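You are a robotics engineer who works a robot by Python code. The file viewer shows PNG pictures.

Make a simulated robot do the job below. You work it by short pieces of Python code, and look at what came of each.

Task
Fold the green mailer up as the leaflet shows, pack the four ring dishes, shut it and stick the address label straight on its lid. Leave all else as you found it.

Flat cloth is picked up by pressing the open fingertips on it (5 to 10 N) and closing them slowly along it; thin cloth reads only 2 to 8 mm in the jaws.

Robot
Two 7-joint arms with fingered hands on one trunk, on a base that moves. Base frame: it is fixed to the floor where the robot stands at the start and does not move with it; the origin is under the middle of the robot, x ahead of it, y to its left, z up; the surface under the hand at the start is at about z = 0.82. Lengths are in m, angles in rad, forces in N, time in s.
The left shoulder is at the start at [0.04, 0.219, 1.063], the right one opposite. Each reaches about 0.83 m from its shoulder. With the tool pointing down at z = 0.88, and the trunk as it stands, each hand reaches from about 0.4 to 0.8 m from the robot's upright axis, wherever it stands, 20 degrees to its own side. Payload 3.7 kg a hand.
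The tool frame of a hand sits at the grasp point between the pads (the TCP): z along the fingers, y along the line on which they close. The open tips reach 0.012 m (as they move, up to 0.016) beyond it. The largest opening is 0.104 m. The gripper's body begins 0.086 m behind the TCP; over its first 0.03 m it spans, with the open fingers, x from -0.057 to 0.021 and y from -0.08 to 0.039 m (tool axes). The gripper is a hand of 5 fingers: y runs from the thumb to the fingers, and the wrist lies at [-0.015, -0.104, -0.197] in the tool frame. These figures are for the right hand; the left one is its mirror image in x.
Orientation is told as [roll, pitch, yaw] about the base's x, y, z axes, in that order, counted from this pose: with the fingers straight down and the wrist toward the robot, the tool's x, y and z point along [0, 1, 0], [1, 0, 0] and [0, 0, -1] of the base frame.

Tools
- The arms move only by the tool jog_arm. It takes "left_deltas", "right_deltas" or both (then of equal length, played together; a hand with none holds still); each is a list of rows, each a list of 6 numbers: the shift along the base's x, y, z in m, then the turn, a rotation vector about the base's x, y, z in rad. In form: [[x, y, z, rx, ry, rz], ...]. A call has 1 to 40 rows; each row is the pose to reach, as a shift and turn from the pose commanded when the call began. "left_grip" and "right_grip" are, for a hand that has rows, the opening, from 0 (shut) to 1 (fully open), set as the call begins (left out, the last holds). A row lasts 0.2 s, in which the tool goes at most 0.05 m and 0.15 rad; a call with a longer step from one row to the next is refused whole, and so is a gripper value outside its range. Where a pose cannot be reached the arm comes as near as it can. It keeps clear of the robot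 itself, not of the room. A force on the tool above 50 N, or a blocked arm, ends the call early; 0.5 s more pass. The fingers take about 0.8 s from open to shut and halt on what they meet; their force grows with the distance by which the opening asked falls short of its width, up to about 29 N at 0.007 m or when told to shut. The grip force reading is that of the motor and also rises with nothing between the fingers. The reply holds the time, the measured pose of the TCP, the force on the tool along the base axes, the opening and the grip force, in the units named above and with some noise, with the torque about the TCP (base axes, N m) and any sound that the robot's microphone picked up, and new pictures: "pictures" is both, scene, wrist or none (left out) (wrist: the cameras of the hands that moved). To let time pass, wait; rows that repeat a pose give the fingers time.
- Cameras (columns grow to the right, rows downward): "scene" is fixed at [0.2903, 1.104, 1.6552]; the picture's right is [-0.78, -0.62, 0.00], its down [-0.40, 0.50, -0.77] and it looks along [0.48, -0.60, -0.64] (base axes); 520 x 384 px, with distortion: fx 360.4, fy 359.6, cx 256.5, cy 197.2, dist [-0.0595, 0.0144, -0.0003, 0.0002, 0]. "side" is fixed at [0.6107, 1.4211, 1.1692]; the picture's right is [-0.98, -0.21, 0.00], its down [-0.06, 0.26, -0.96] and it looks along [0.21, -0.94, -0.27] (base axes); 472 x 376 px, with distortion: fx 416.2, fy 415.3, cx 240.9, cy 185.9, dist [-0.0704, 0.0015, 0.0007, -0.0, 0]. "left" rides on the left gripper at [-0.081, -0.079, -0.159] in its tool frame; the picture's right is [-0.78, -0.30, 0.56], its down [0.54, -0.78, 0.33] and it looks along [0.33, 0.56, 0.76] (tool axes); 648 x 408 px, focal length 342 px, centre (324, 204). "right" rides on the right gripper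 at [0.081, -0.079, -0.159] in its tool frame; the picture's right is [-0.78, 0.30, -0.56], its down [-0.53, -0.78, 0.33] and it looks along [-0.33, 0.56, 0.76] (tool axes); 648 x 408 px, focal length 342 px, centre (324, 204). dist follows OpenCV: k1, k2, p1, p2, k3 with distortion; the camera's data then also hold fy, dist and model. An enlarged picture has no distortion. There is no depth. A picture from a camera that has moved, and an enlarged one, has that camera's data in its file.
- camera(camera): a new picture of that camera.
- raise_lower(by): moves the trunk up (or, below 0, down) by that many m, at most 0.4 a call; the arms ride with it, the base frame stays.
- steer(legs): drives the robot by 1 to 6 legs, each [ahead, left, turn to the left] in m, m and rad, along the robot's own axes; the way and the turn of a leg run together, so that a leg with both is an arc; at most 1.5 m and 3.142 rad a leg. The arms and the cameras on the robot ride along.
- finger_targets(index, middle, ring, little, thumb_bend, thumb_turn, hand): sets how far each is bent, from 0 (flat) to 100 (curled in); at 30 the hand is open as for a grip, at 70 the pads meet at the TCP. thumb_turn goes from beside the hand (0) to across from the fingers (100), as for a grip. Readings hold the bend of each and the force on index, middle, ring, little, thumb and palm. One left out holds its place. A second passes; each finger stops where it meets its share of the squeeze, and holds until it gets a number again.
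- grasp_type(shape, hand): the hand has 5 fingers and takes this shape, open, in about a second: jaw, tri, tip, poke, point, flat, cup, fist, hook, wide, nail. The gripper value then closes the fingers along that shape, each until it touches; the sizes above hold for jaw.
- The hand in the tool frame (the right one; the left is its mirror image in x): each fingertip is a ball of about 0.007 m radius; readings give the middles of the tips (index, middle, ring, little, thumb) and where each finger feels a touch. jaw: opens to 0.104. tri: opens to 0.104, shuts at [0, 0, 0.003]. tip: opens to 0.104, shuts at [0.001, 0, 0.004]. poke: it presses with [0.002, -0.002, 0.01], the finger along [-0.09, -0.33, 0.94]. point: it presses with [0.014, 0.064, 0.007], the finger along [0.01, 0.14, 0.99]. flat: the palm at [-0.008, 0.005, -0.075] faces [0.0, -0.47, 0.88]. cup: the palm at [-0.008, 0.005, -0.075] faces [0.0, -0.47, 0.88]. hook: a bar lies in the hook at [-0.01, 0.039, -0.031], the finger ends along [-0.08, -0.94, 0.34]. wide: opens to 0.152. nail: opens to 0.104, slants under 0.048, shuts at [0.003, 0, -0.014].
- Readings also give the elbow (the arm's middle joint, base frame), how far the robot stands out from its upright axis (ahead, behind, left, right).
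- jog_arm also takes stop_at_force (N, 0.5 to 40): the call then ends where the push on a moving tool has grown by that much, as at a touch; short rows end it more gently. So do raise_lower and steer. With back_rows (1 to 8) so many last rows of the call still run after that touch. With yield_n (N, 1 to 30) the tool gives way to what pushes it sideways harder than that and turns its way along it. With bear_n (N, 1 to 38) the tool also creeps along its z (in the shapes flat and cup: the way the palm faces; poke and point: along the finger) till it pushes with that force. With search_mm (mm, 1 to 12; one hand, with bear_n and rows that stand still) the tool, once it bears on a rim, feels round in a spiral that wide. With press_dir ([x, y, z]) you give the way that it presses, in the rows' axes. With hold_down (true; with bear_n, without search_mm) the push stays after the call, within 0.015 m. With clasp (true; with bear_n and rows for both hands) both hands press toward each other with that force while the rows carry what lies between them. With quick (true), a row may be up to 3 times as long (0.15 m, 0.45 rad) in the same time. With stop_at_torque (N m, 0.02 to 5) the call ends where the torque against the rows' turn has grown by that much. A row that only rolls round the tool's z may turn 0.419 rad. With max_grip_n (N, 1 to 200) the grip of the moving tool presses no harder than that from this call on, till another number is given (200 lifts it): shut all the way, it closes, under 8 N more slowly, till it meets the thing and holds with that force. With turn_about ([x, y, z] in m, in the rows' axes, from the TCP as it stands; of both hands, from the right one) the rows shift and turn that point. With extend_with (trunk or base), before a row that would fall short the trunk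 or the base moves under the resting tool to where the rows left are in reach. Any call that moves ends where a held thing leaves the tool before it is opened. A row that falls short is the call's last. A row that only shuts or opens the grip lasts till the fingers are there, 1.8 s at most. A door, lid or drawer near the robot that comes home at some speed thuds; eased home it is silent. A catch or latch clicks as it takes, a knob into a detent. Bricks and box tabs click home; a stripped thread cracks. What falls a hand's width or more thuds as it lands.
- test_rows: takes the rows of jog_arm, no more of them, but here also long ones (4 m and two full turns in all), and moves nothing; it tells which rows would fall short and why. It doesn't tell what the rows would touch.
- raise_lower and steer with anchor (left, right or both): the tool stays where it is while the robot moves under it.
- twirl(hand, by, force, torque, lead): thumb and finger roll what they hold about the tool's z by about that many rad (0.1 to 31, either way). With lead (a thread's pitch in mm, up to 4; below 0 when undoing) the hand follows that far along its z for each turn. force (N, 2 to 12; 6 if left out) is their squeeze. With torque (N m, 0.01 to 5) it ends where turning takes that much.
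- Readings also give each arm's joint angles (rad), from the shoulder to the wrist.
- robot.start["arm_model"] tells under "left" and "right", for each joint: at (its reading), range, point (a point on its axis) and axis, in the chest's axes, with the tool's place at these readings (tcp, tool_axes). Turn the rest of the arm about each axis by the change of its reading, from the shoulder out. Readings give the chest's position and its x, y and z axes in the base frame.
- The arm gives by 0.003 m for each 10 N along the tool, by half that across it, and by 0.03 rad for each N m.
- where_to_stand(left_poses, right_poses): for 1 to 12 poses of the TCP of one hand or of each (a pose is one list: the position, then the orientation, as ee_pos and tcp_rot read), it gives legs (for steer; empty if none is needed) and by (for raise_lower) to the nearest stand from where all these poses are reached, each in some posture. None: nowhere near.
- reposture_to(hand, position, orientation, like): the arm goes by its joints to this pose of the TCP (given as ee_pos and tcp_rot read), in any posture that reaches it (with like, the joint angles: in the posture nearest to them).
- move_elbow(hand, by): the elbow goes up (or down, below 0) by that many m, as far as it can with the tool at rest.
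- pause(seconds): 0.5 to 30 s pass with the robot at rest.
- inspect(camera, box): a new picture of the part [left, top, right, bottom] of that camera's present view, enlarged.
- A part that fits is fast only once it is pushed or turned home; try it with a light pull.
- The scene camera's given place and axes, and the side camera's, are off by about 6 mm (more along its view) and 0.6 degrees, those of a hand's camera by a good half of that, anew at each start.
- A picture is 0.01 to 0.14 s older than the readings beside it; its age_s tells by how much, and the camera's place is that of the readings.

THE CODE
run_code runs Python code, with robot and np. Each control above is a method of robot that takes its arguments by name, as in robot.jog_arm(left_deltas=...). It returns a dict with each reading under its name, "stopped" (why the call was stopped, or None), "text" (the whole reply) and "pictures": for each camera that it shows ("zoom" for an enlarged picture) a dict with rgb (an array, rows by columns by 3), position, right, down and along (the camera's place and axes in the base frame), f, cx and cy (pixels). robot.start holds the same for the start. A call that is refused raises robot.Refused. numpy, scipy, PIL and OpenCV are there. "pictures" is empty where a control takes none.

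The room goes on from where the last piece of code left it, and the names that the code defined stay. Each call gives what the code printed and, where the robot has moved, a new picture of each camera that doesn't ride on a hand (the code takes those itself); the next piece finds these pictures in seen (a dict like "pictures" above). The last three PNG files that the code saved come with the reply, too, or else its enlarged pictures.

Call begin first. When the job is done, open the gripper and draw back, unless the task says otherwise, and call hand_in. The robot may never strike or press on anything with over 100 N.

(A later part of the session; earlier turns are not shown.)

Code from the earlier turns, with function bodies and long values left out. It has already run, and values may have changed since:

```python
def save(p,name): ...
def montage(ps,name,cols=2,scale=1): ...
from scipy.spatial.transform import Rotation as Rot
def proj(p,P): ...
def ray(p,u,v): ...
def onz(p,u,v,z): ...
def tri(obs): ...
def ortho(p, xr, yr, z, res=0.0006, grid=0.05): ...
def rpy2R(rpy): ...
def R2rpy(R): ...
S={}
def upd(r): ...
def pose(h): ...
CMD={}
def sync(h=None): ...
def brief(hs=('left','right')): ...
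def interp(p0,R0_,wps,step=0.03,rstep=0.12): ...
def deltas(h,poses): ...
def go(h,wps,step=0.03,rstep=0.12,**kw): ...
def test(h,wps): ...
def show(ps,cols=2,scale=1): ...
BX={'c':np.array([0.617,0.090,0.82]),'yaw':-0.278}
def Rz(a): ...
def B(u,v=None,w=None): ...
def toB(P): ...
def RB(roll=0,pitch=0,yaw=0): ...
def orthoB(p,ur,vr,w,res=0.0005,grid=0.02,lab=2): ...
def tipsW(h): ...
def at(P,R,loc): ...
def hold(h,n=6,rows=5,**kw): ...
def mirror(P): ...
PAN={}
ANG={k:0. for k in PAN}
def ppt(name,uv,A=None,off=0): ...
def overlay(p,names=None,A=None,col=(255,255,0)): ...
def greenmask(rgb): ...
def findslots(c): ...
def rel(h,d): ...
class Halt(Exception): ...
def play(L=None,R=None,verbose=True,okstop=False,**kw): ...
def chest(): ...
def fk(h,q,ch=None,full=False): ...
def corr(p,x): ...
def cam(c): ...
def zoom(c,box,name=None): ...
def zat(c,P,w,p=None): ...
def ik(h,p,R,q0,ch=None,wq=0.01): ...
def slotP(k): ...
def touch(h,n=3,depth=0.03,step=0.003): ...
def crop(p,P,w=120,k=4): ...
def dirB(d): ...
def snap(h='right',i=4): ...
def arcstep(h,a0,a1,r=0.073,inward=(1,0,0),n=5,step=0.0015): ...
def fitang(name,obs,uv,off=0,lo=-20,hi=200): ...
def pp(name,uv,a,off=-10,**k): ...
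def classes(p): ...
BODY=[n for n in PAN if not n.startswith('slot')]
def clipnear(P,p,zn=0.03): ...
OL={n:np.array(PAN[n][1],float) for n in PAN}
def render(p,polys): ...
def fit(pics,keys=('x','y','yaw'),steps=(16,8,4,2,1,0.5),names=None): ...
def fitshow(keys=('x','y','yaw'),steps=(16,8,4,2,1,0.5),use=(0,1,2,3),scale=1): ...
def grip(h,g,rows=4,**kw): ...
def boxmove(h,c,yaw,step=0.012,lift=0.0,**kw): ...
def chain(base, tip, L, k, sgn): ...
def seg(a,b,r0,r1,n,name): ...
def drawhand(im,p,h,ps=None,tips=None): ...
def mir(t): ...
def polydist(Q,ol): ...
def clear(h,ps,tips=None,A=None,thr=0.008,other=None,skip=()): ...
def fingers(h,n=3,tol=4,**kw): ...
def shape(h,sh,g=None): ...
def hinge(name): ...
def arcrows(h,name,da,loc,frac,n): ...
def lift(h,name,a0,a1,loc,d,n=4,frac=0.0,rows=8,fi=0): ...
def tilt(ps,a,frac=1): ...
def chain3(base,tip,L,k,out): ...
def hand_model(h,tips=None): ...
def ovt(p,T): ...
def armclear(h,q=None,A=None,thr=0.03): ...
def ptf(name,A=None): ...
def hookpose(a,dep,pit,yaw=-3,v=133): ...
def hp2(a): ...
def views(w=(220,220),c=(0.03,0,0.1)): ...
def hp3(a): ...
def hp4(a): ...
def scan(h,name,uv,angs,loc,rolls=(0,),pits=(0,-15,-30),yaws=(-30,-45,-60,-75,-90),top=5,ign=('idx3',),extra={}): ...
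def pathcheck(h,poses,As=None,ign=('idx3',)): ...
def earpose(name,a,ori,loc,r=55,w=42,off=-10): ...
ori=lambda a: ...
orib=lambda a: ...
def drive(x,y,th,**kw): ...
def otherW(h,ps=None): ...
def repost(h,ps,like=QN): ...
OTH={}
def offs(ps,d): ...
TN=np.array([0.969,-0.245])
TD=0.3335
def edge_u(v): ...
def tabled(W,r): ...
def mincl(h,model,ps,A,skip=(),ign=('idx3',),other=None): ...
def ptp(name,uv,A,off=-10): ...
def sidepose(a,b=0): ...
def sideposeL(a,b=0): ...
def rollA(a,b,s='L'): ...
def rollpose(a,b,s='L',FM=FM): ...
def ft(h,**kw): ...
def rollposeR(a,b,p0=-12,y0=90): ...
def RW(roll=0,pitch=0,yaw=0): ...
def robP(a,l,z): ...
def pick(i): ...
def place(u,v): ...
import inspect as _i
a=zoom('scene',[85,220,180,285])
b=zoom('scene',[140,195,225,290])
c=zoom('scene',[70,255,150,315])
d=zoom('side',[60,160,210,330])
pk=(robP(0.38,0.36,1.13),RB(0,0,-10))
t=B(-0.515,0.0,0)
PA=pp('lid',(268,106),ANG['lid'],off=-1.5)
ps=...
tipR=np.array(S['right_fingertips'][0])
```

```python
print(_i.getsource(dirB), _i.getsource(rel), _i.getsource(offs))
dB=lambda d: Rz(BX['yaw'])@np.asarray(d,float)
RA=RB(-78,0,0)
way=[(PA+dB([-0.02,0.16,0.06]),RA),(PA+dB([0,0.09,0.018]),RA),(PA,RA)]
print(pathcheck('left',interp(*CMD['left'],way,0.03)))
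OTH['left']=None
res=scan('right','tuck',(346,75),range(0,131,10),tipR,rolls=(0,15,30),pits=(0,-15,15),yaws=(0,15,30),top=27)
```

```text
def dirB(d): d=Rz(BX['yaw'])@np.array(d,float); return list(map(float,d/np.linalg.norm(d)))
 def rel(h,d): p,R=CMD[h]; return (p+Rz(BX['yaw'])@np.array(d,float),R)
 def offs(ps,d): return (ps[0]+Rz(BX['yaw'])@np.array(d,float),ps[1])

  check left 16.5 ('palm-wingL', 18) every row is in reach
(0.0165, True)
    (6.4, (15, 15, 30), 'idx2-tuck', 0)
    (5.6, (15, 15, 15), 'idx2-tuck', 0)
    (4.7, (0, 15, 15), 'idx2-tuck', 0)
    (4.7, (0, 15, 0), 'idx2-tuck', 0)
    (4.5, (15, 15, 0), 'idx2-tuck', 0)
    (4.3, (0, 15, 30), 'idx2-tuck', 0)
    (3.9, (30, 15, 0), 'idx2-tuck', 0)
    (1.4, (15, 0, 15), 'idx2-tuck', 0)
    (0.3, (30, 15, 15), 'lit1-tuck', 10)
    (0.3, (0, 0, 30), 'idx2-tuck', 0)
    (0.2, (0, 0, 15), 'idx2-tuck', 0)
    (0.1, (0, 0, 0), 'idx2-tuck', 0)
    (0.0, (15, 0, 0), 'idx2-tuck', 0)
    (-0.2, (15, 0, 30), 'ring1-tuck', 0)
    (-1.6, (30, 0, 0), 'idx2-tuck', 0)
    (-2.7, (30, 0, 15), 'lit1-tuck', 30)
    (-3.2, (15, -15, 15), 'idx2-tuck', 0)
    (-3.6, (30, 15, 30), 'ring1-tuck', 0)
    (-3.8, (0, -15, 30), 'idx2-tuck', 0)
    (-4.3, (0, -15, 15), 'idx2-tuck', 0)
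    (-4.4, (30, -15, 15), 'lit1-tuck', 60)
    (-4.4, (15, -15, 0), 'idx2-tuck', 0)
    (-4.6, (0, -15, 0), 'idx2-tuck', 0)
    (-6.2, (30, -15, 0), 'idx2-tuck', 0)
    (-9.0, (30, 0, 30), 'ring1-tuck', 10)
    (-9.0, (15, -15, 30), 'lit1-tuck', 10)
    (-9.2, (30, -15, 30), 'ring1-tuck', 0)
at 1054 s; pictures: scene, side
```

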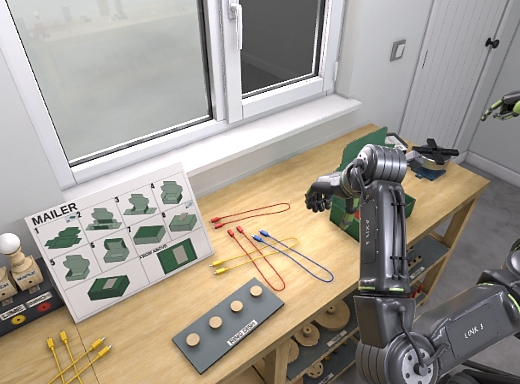

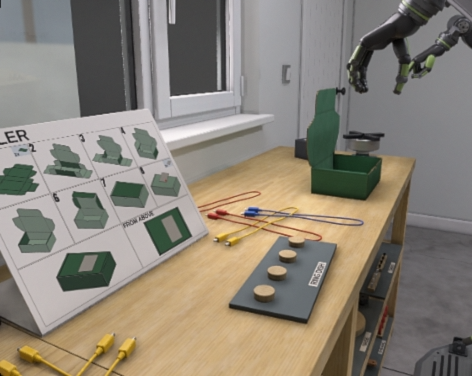

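```python
go('left',way[:2],step=0.035,left_grip=0.55); print(armclear('left'))
go('left',way[2:],step=0.012,stop_at_force=3)
brief(['left']); print(toB(tipsW('left')))
ps=views((170,170),(0.05,0.05,0.17)); show([overlay(ps[0],['lid','tuck','wingL'])]+ps[1:],2,1.2)
```

```text
{}
left pos [0.6517 0.2483 1.0136] rpy [-1.361 -0.003 -0.259] F [-0.3, -0.7, -0.7] w 0.0557 ff [0.1, 0.0, 0.0, 0.0, 0.1, 0.1]
[[0.1152 0.1044 0.1986]
 [0.115  0.1075 0.1815]
 [0.1164 0.1148 0.1661]
 [0.1183 0.1306 0.154 ]
 [0.0447 0.1064 0.192 ]]
at 1063 s; pictures: scene, side, v091.png
```

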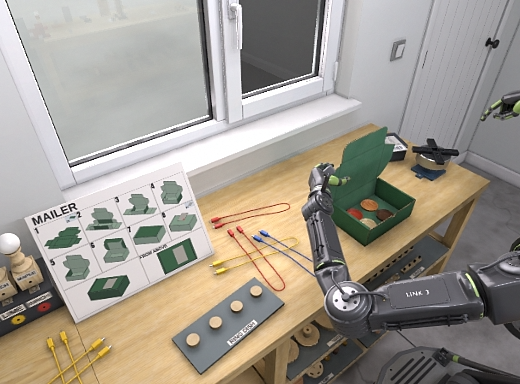

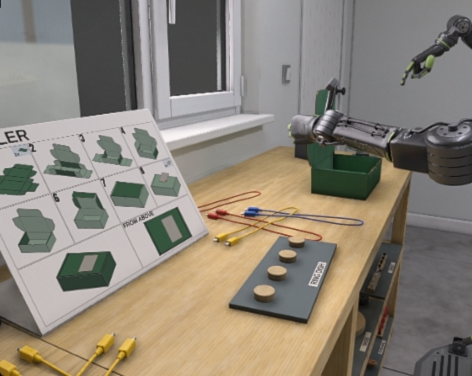

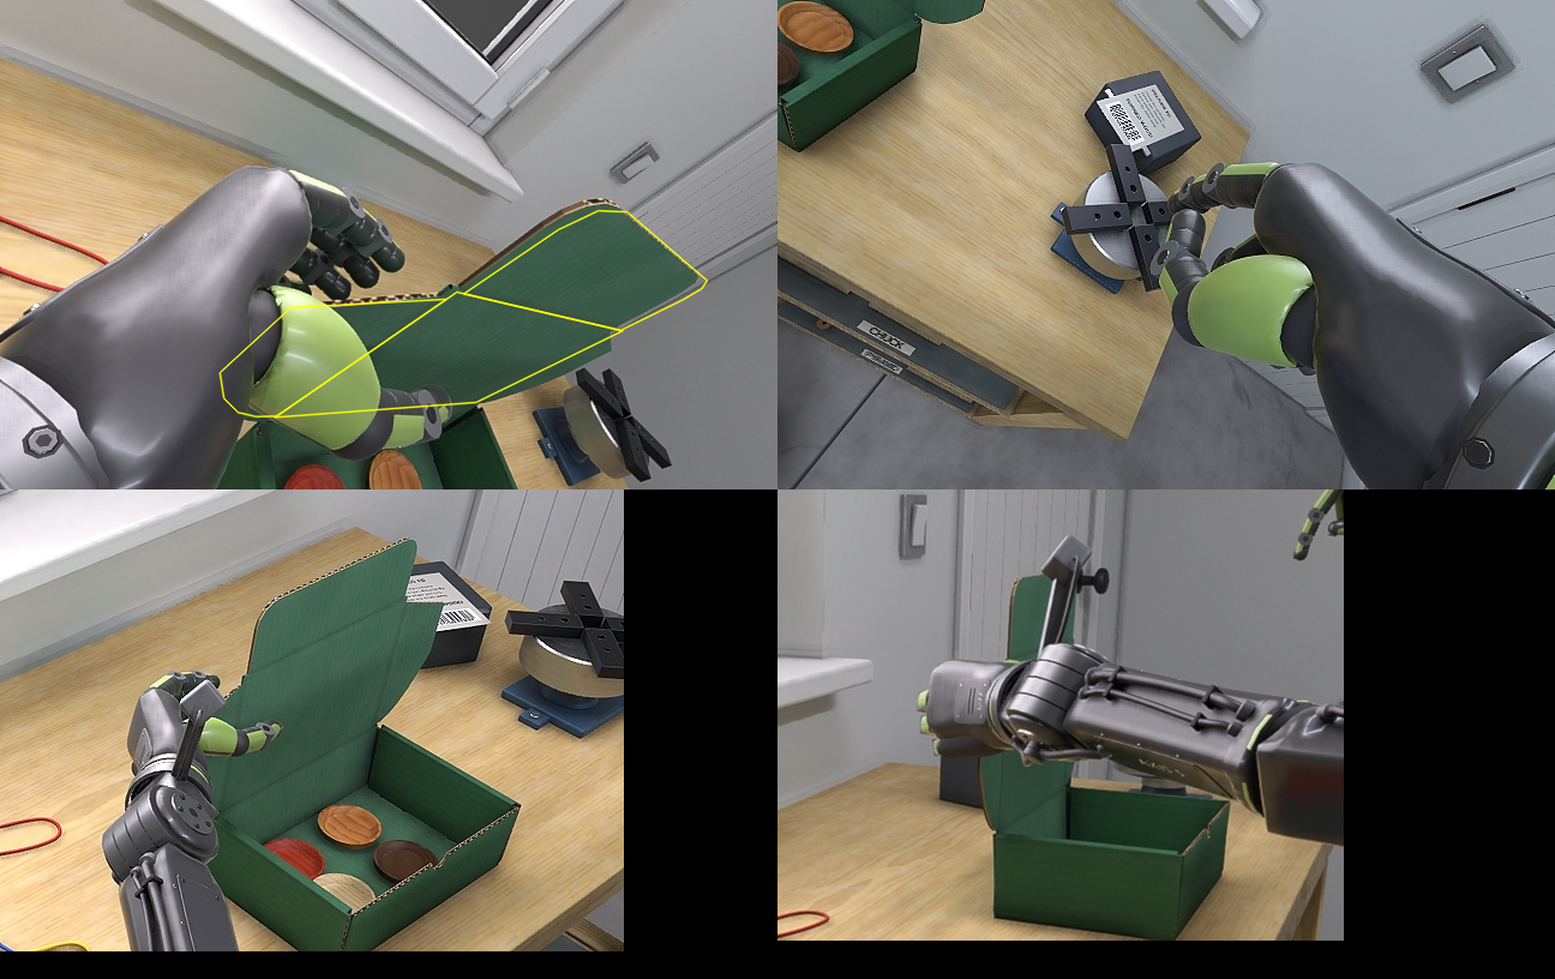

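```python
go('left',rel('left',[0.001,-0.005,0]),step=0.003,stop_at_force=3)
grip('left',0.15,4); grip('left',0,5); brief(['left']); print(toB(tipsW('left')))
r=go('left',rel('left',[0,0,-0.008]),step=0.001,stop_at_force=7,okstop=True); brief(['left']); print(toB(pose('left')[0]))
ps=views((170,170),(0.05,0.05,0.17)); show([overlay(ps[0],['lid','tuck','wingL']),overlay(ps[2],['lid','tuck','front','sideL'])],2,1.2)
```

```text
left pos [0.6512 0.2432 1.0145] rpy [-1.364 -0.005 -0.259] F [0.3, 0.4, 0.3] w 0.0 ff [17.7, 5.6, 2.8, 0.8, 26.7, 0.0]
[[0.0852 0.0982 0.2003]
 [0.0855 0.1042 0.1812]
 [0.0844 0.1089 0.1679]
 [0.0836 0.1257 0.1547]
 [0.0739 0.1023 0.1939]]
  >> stopped in row 7 (left hand): the force on the tool changed by as much as was asked; the commanded pose now lies on the row's line, as far along as the tool got
left pos [0.6524 0.2422 1.0138] rpy [-1.373 -0.005 -0.252] F [1.5, -0.1, 2.9] w 0.0 ff [17.7, 6.9, 2.8, 0.8, 27.3, 0.0]
[0.0824 0.1037 0.1933]
at 1069 s; pictures: scene, side, v092.png
```

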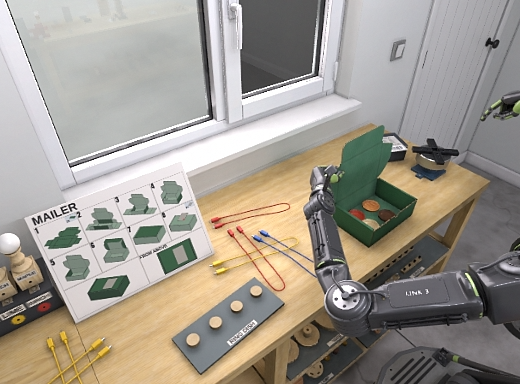

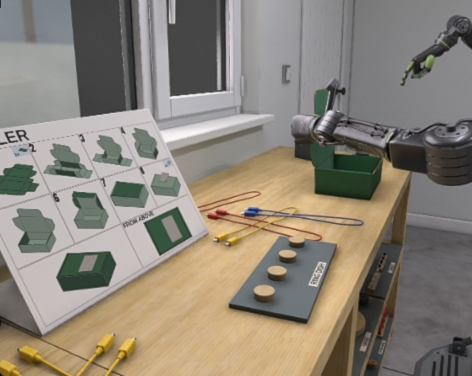

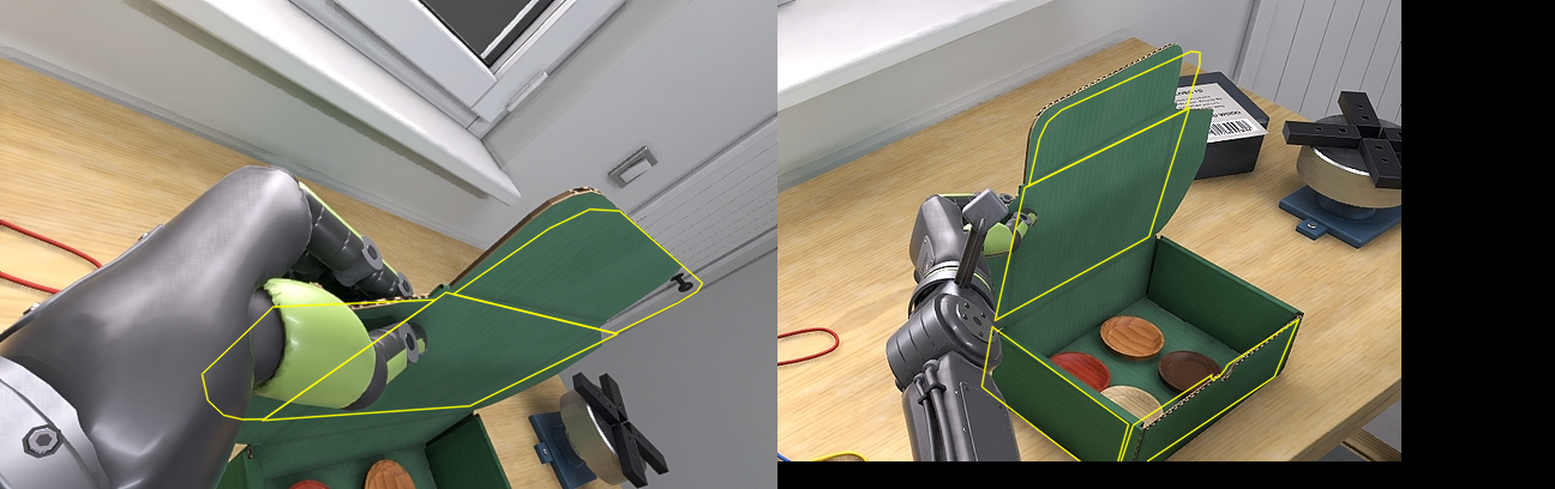

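```python
hold('left',8,rows=6,press_dir=[0,0,-1]); print(toB(pose('left')[0]))
ps=views((170,170),(0.05,0.05,0.17)); fit(ps,keys=('x','y','yaw','lid','tuck','wingL'),steps=(4,2,1,0.5))
show([overlay(p,BODY) for p in ps],2,1.2)
```

```text
left pos [0.6506 0.243  1.0143] rpy [-1.37  -0.008 -0.25 ] F [1.9, 0.7, 8.9] w 0.0 ff [17.5, 6.9, 3.2, 1.2, 28.0, 0.0]
[0.0805 0.104  0.1938]
fit c [0.5452 0.1639 0.8205] yaw -0.2625 {'lid': 7.2, 'tuck': -6.4, 'wingL': 8.8}
at 1070 s; pictures: scene, side, v093.png
```

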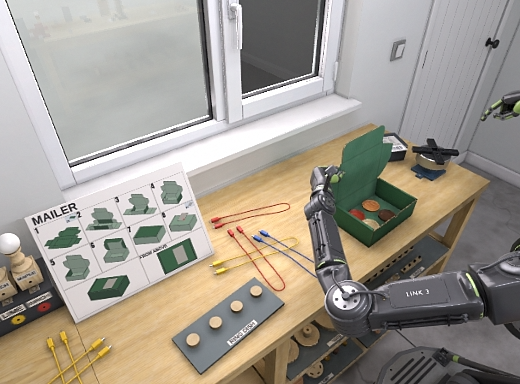

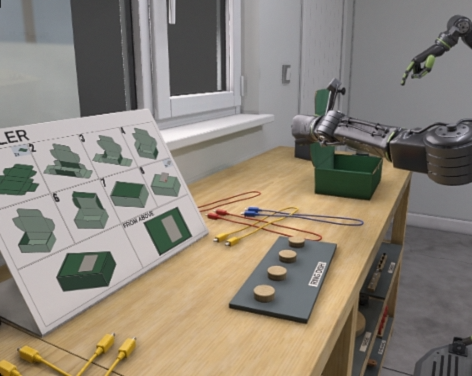

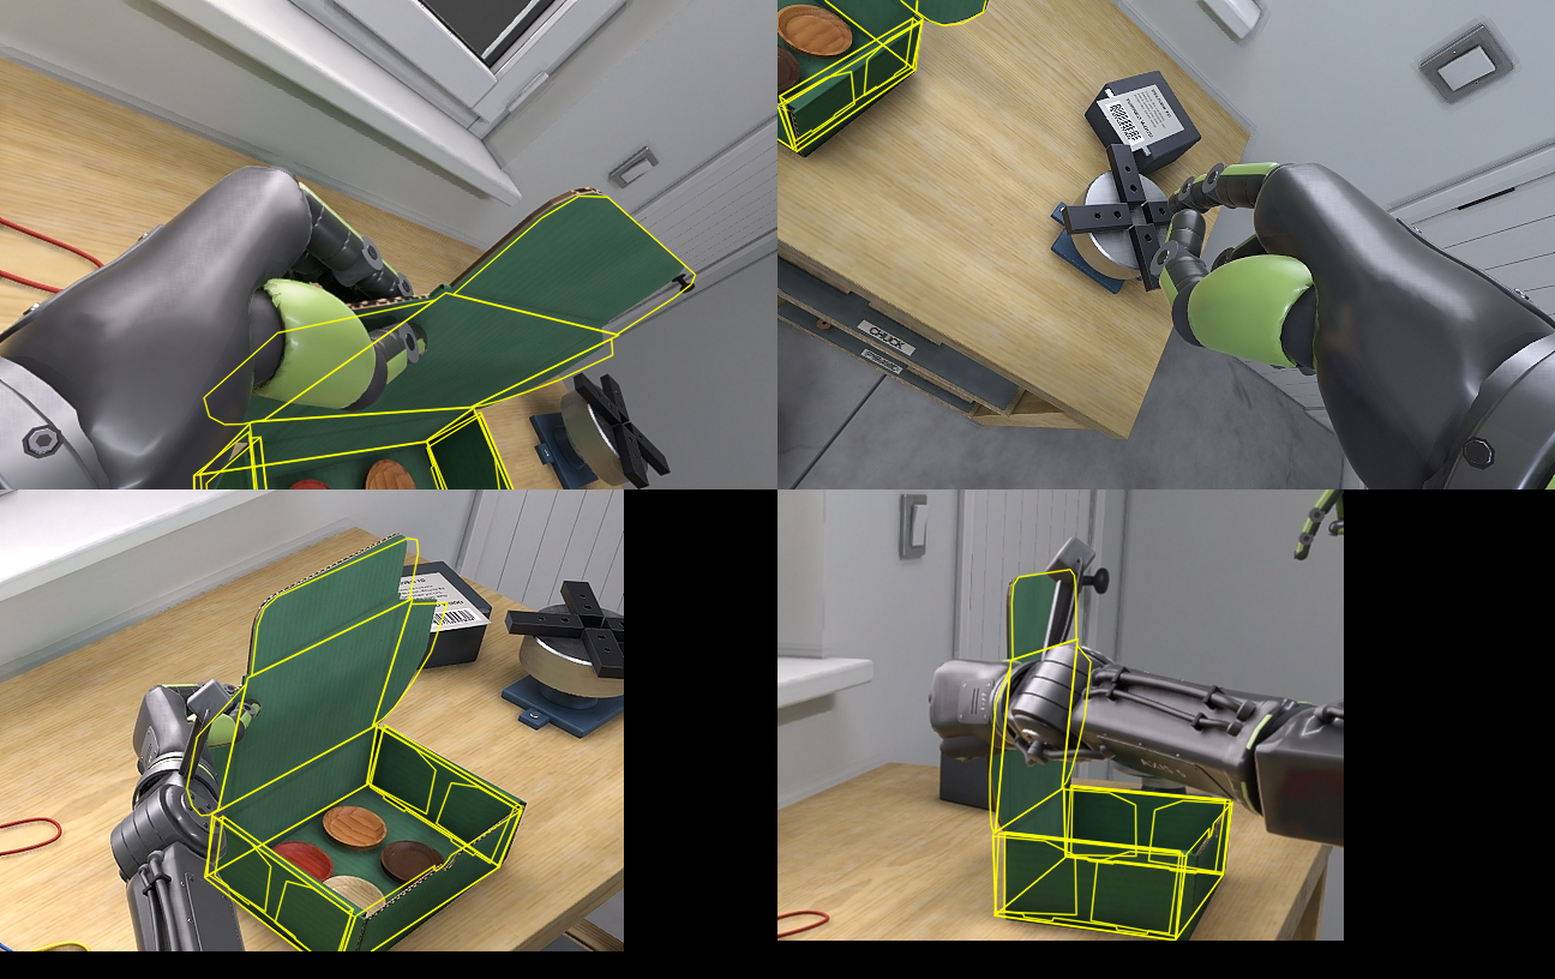

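```python
ANG.update(wingL=0,tuck=0,lid=3); BX['c']=B(-0.006,0,0); BX['yaw']=-0.225
fit(ps,keys=('x','y','yaw','lid'),steps=(2,1,0.5))
ims=[overlay(p,BODY) for p in (ps[0],ps[2])]
tipR=np.array(S['right_fingertips'][0]); print(S['right_fingertips'])
RBh=RB(12,10,15); UV=(346,72)
p0=at(pp('tuck',UV,0,off=-22),RBh,tipR)
way=[offs(p0,[-0.08,-0.15,0.09]),offs(p0,[0,0,0.07]),p0]
c,ok=pathcheck('right',interp(*CMD['right'],way,0.03),ign=())
arc=[at(pp('tuck',UV,a,off=-10),RBh,tipR) for a in range(0,131,5)]
print(test('right',way+arc)[:300])
show(ims,2,1.2)
```

```text
fit c [0.5389 0.1631 0.8205] yaw -0.2225 {'lid': 3.0}
[[0.0145, 0.063, -0.0001], [-0.0096, -0.0064, -0.0576], [-0.0251, -0.0105, -0.0632], [-0.0373, -0.0102, -0.0663], [0.0171, 0.0308, -0.0276]]
  check right 5.5 ('th3-tuck', 19) every row is in reach
every row is in reach
right fingertips at the last pose, as now bent (base frame): [[0.599, 0.225, 1.025], [0.54, 0.188, 1.088], [0.538, 0.171, 1.09], [0.539, 0.158, 1.091], [0.572, 0.221, 1.057]]
at 1070 s; pictures: scene, side, v094.png
```

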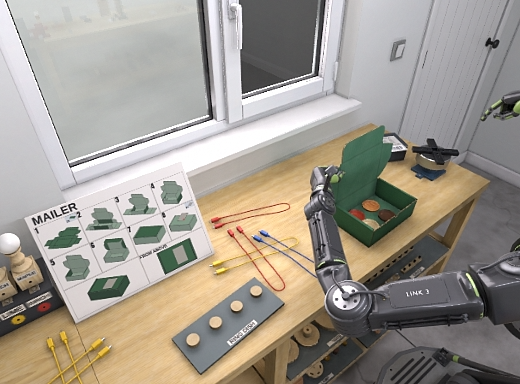

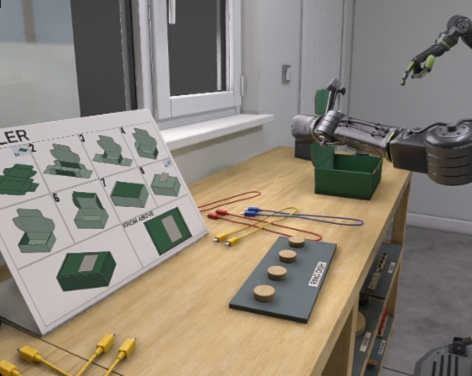

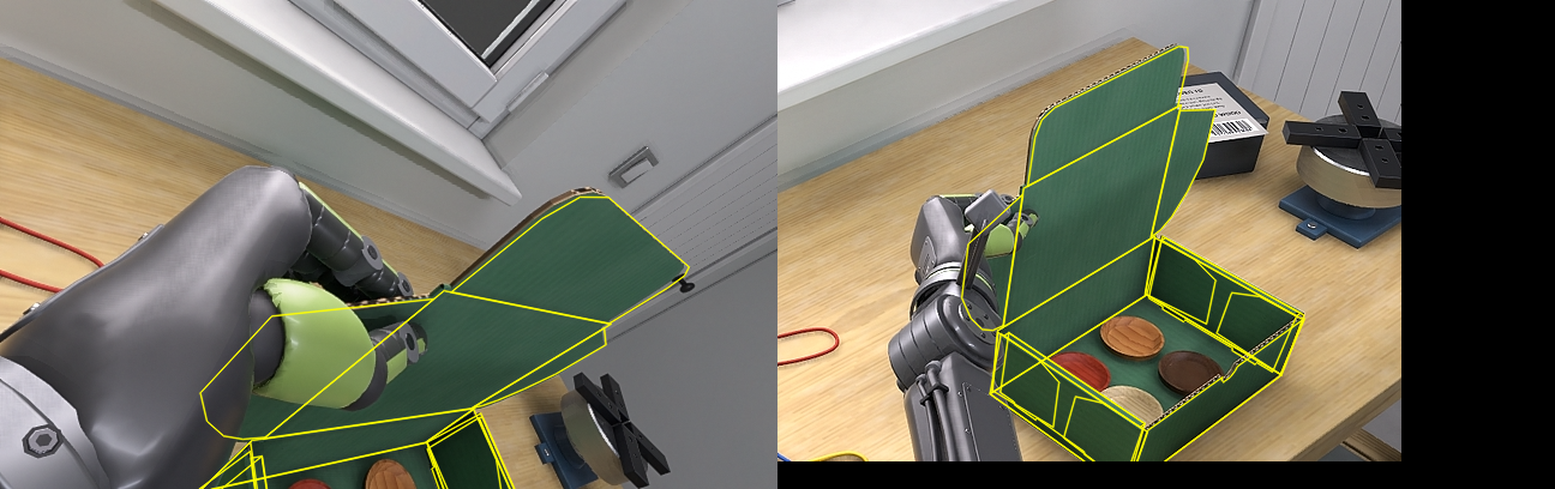

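```python
UV=(346,78)
p0=at(pp('tuck',UV,0,off=-19),RBh,tipR)
way=[offs(p0,[-0.08,-0.15,0.09]),offs(p0,[0,0,0.07])]
go('right',way,step=0.04); print(armclear('right'))
go('right',[p0],step=0.012,stop_at_force=3); brief()
def arcgo(h,name,UV,angs,R,loc,off=-10,n=3,**kw):
    angs=list(angs)
    for i in range(0,len(angs),n):
        play(**{('L' if h=='left' else 'R'):[at(pp(name,UV,a,off=off),R(a) if callable(R) else R,loc) for a in angs[i:i+n]]},**kw)
        print(angs[i:i+n][-1],'F',S[h+'_contact_force'],'ff',S[h+'_finger forces'],'other',S[('left' if h=='right' else 'right')+'_contact_force'])
        if np.linalg.norm(S[h+'_contact_force'])>14: raise Halt('force')
arcgo('right','tuck',UV,range(-5,61,5),RBh,tipR,n=5)
ps=views((190,170),(0.05,0.05,0.17)); show([overlay(p,BODY,dict(ANG,tuck=60)) for p in ps],2,1.2)
```

```text
{}
left pos [0.6508 0.2431 1.0146] rpy [-1.37  -0.005 -0.253] F [-0.4, -1.5, 7.8] w 0.0 ff [18.5, 6.5, 2.9, 1.1, 28.7, 0.0]
right pos [0.6011 0.2002 1.1014] rpy [0.211 0.171 0.042] F [0.9, 0.4, -0.7] w 0.0001 ff [0.0, 0.0, 0.0, 0.0, 0.0, 0.0]
15 F [2.4, -0.6, -0.3] ff [2.6, 0.1, 0.0, 0.1, 0.0, 0.1] other [-3.2, 0.8, 7.7]
40 F [6.4, -0.4, -0.9] ff [5.1, 0.0, 0.1, 0.1, 0.0, 0.0] other [-5.9, 1.0, 7.9]
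  !! right off by 0.0064 m 0.016 rad
60 F [5.5, 0.4, 3.5] ff [5.7, 0.0, 0.1, 0.1, 0.0, 0.1] other [-7.1, 2.2, 6.7]
at 1081 s; pictures: scene, side, v095.png
```

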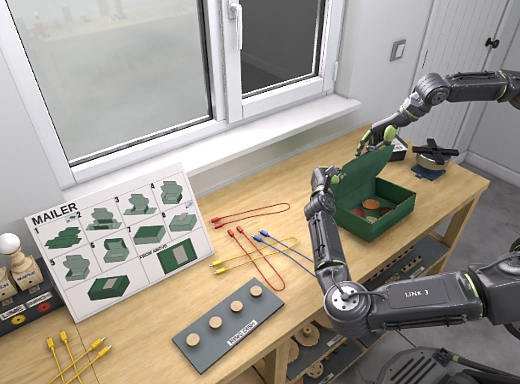

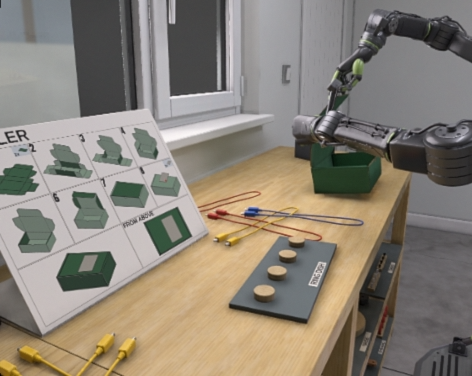

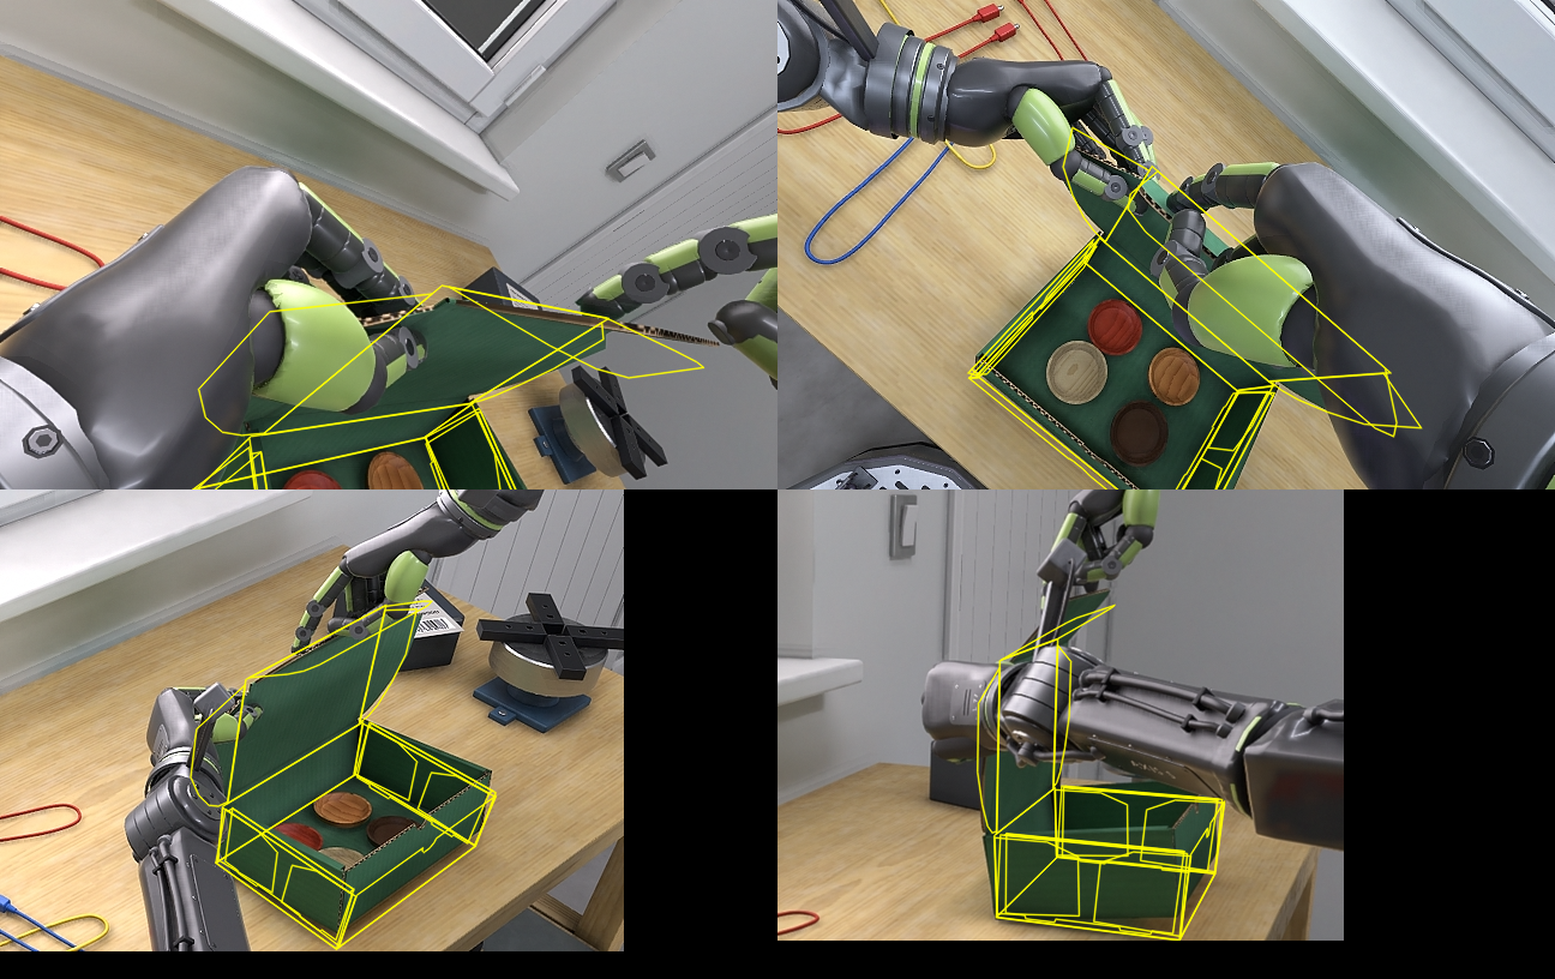

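```python
sync('left')
Rv=lambda a: Rot.from_rotvec(dB([0,1,0])*np.radians(a)).as_matrix()
pl0,Rl0=CMD['left']; pr0,Rr0=CMD['right']
L=[(pl0+dB([0.012*k/6,0,-0.002-0.0015*k/6]),Rv(8*k/6)@Rl0) for k in range(1,7)]
R=[(pr0+dB([0.014*k/6,0,0]),Rr0) for k in range(1,7)]
play(L=L,R=R); brief()
ps=views((190,170),(0.05,0.05,0.17)); fit(ps,keys=('tilt','lid','tuck','x','y','yaw'),steps=(8,4,2,1,0.5)) if False else None
show([overlay(p,BODY,dict(ANG,tuck=60)) for p in ps],2,1.2)
```

```text
left pos [0.6595 0.2406 1.0109] rpy [-1.369  0.126 -0.265] F [-5.2, 0.3, 9.1] w 0.0 ff [11.6, 4.0, 5.3, 5.4, 30.8, 0.0]
right pos [0.5634 0.2094 1.0892] rpy [0.213 0.162 0.036] F [5.6, 0.6, 2.4] w 0.0963 ff [5.1, 0.0, 0.0, 0.1, 0.0, 0.0]
at 1083 s; pictures: scene, side, v096.png
```

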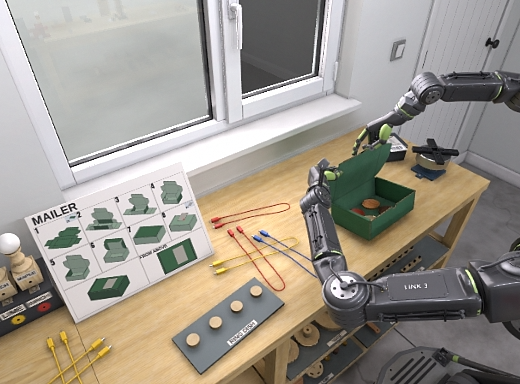

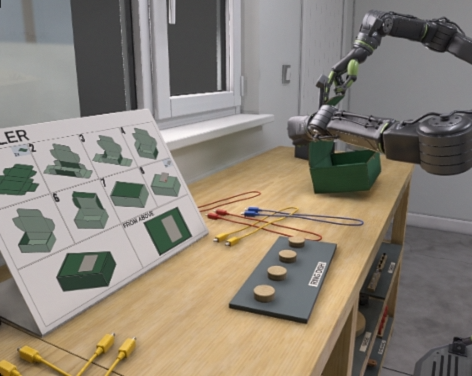

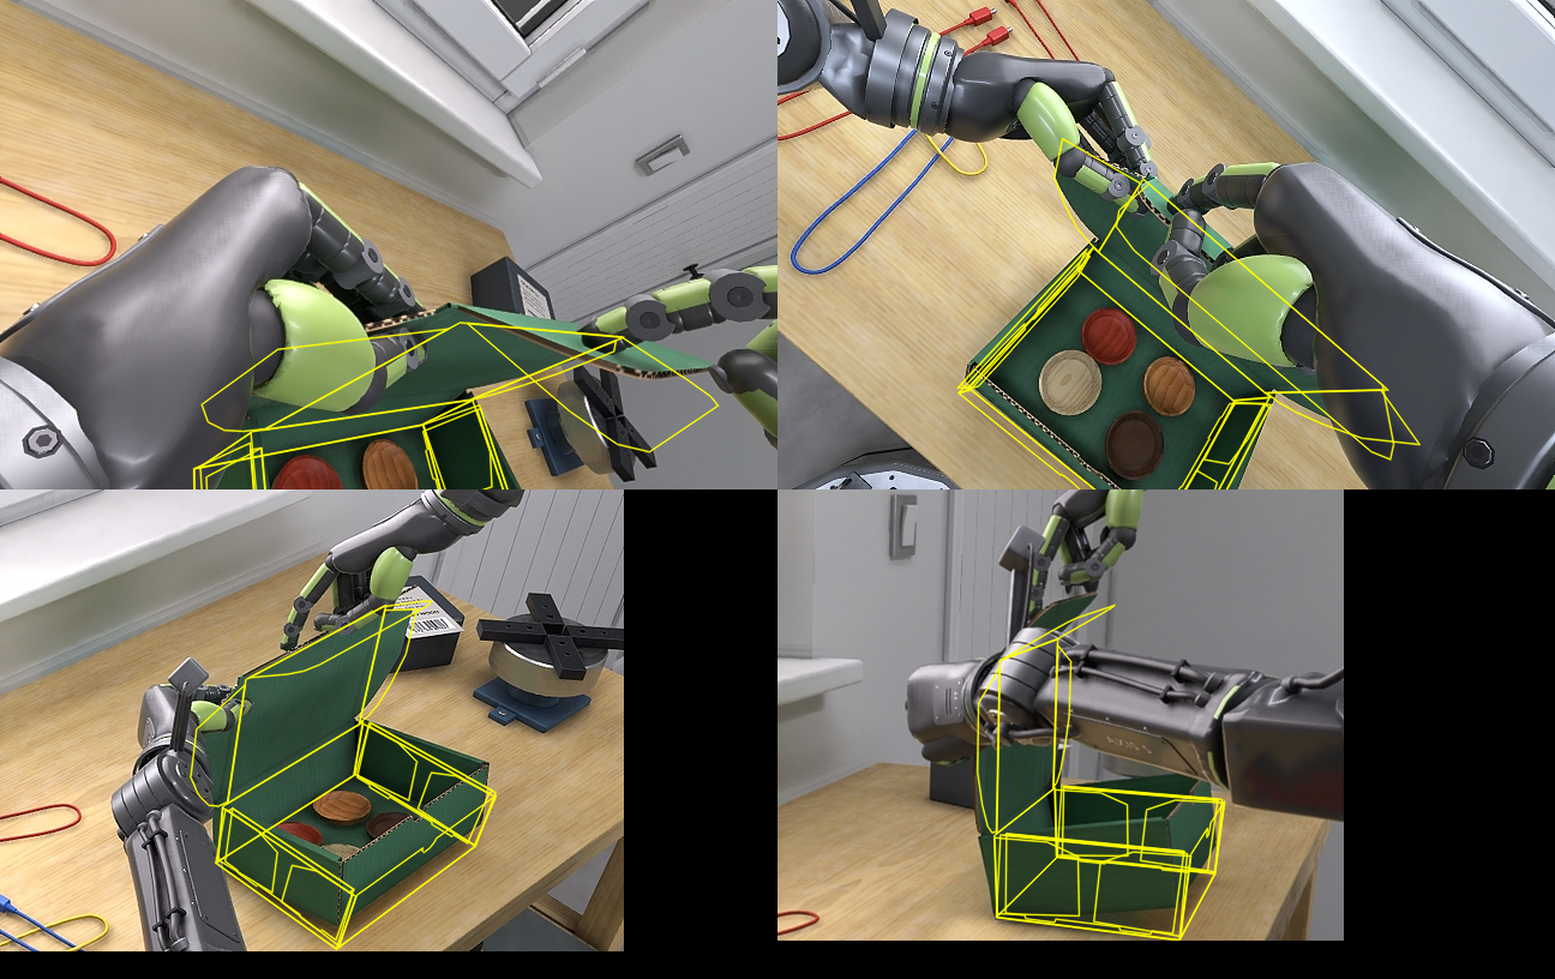

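```python
pl0,Rl0=CMD['left']; pr0,Rr0=CMD['right']
L=[(pl0+dB([-0.008*k/6,0,0.004*k/6]),Rl0) for k in range(1,7)]
R=[(pr0+dB([-0.008*k/6,0,0.003*k/6]),Rr0) for k in range(1,7)]
play(L=L,R=R); brief()
ps=views((190,170),(0.05,0.05,0.17))
show([overlay(p,BODY,dict(ANG,tuck=60)) for p in ps],2,1.2)
```

```text
left pos [0.6503 0.243  1.0138] rpy [-1.367  0.129 -0.266] F [-3.7, 1.1, 6.2] w 0.0 ff [11.0, 3.6, 5.0, 5.5, 29.7, 0.0]
right pos [0.5545 0.2095 1.0919] rpy [0.213 0.164 0.036] F [4.6, -0.8, 1.1] w 0.0 ff [4.5, 0.0, 0.0, 0.0, 0.0, 0.1]
at 1085 s; pictures: scene, side, v097.png
```

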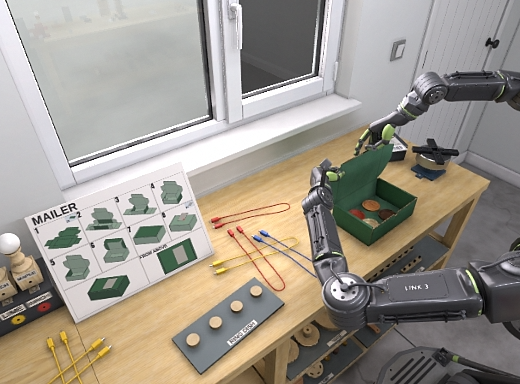

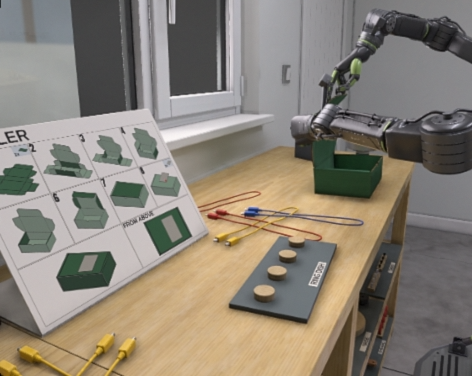

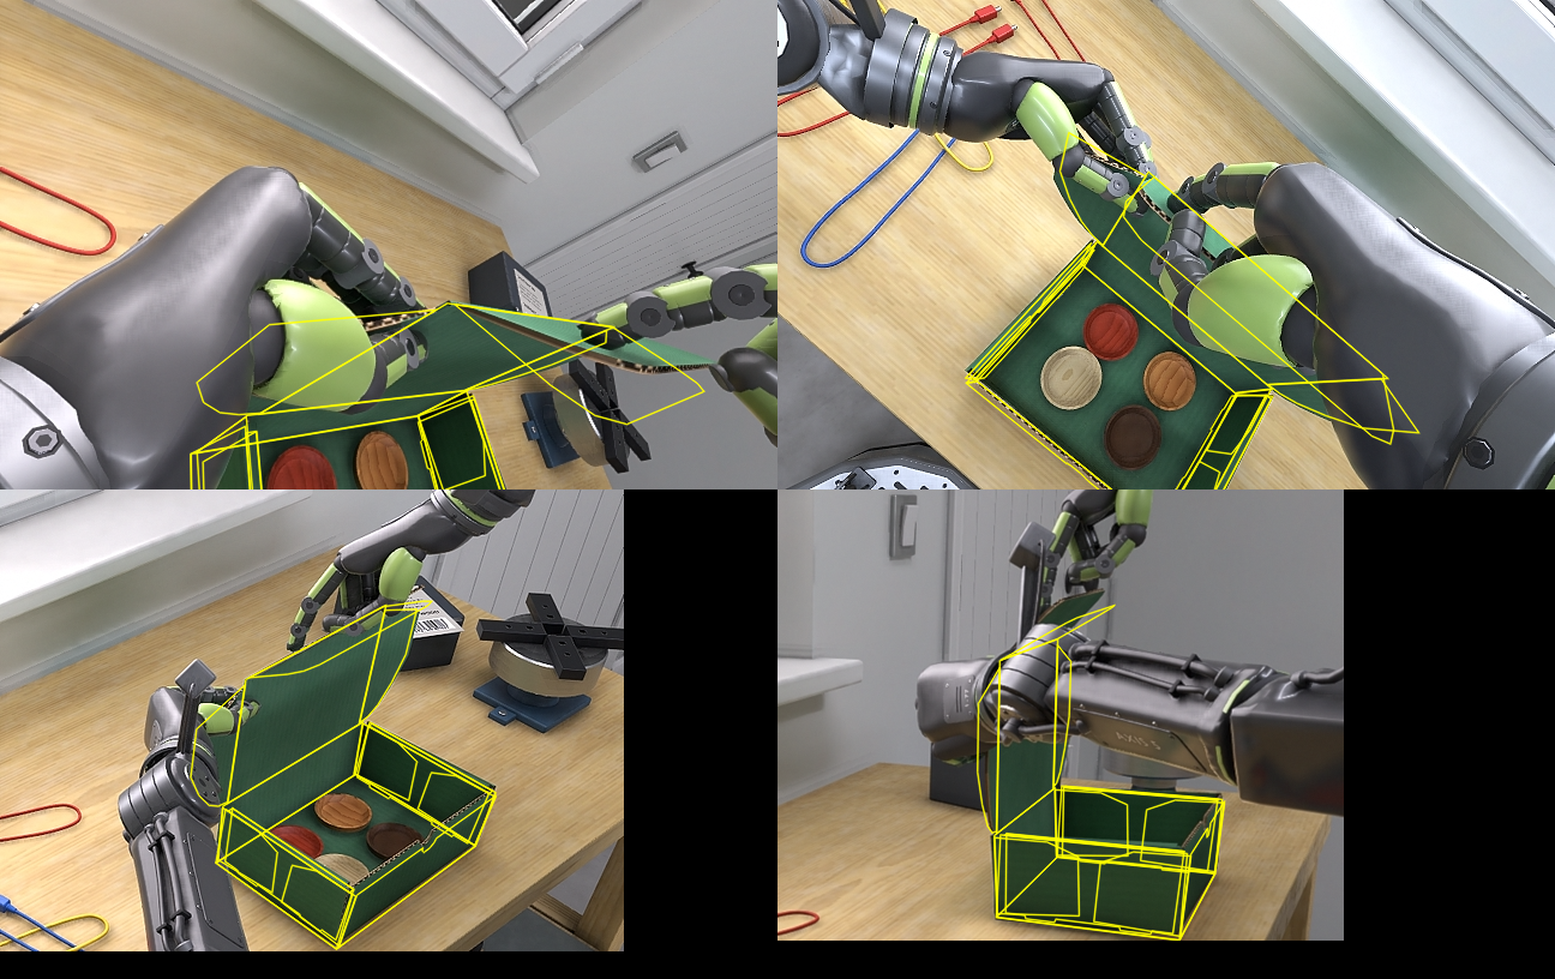

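```python
arcgo('right','tuck',(346,78),range(60,106,5),RBh,tipR,n=5)
ps=views((190,170),(0.05,0.05,0.17))
show([overlay(p,BODY,dict(ANG,tuck=90)) for p in ps],2,1.2)
```

```text
!! right off by 0.0062 m 0.018 rad
80 F [4.8, -0.8, 2.9] ff [4.9, 0.0, 0.0, 0.0, 0.0, 0.0] other [-5.1, 0.6, 6.1]
  !! right off by 0.0067 m 0.018 rad
105 F [0.6, 0.3, 4.7] ff [4.3, 0.1, 0.0, 0.1, 0.0, 0.1] other [-1.3, -0.3, 6.0]
at 1088 s; pictures: scene, side, v098.png
```

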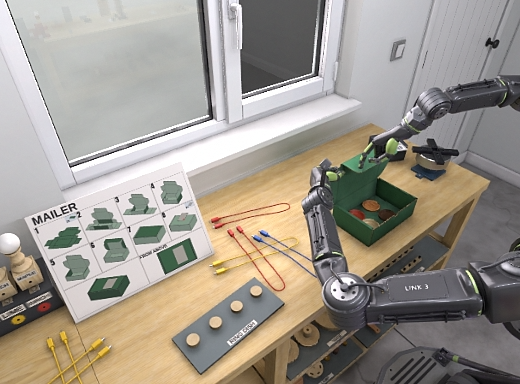

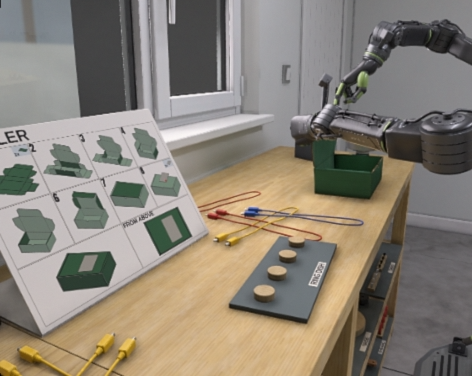

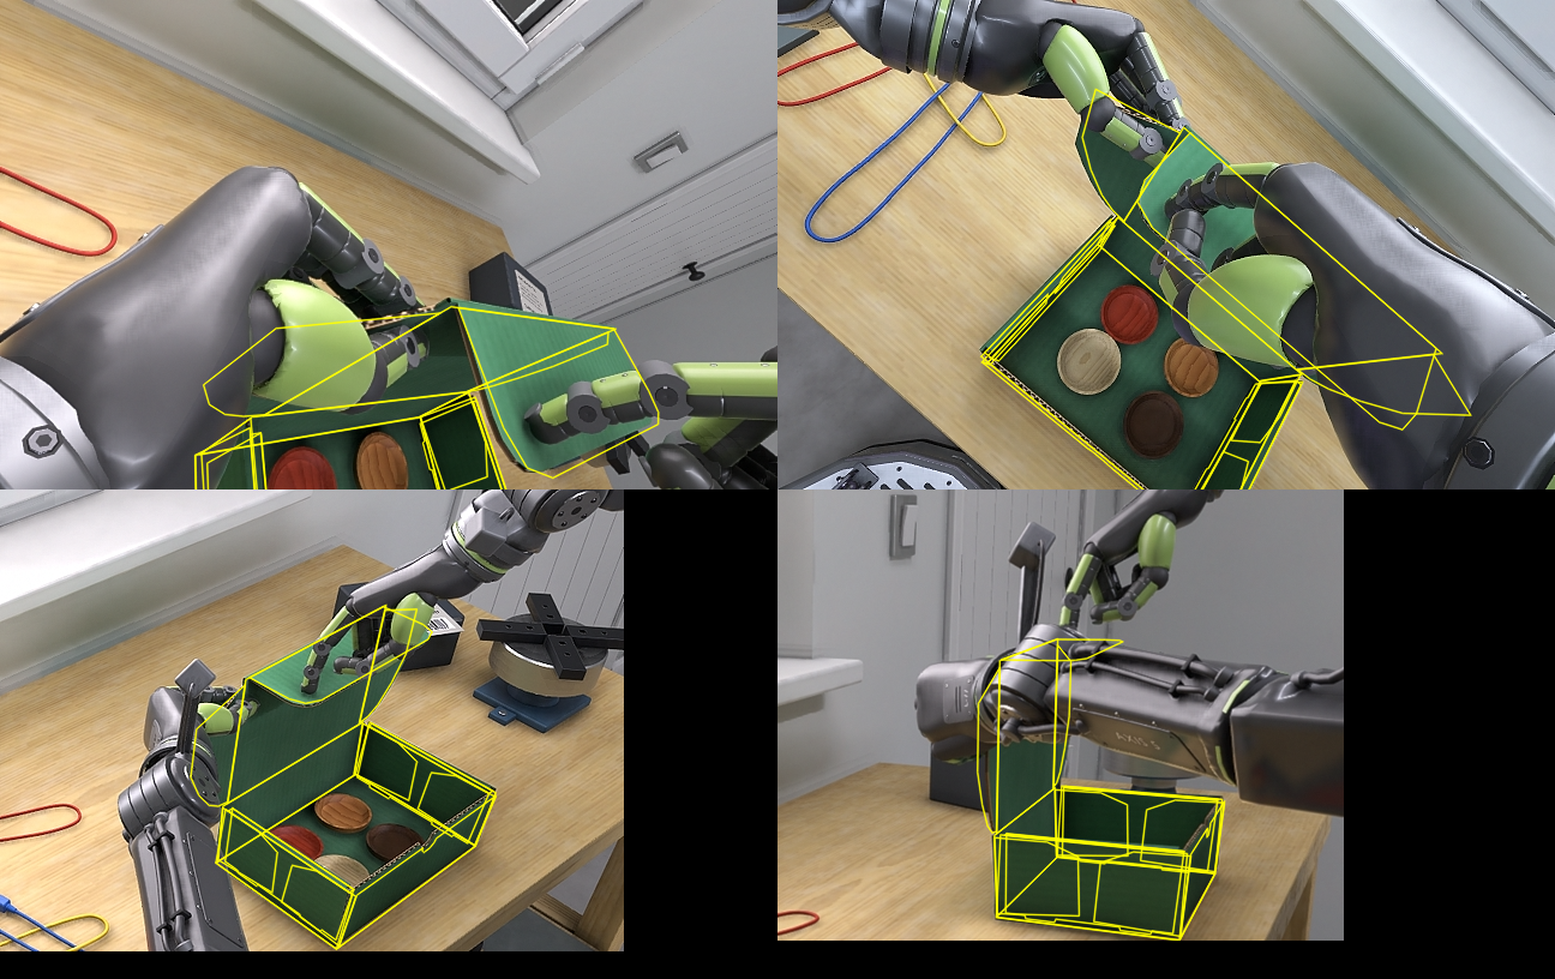

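```python
arcgo('right','tuck',(346,78),range(109,126,4),RBh,tipR,n=5)
upd(robot.pause(seconds=1.5))
p1=views((190,170),(0.05,0.05,0.17))
arcgo('right','tuck',(346,78),range(120,59,-10),RBh,tipR,n=8)
go('right',rel('right',[-0.02,-0.03,0.04]))
ps=views((190,170),(0.05,0.05,0.17))
show([overlay(p1[0],BODY,dict(ANG,tuck=115)),overlay(p1[2],BODY,dict(ANG,tuck=115)),overlay(ps[0],BODY,dict(ANG,tuck=85)),overlay(ps[2],BODY,dict(ANG,tuck=85))],2,1.2)
```

```text
125 F [-1.5, -0.7, 3.9] ff [4.2, 0.1, 0.0, 0.1, 0.0, 0.0] other [1.8, -0.6, 4.9]
60 F [0.7, -1.0, 0.5] ff [0.0, 0.0, 0.0, 0.0, 0.0, 0.0] other [2.4, -1.9, 5.7]
at 1093 s; pictures: scene, side, v099.png
```

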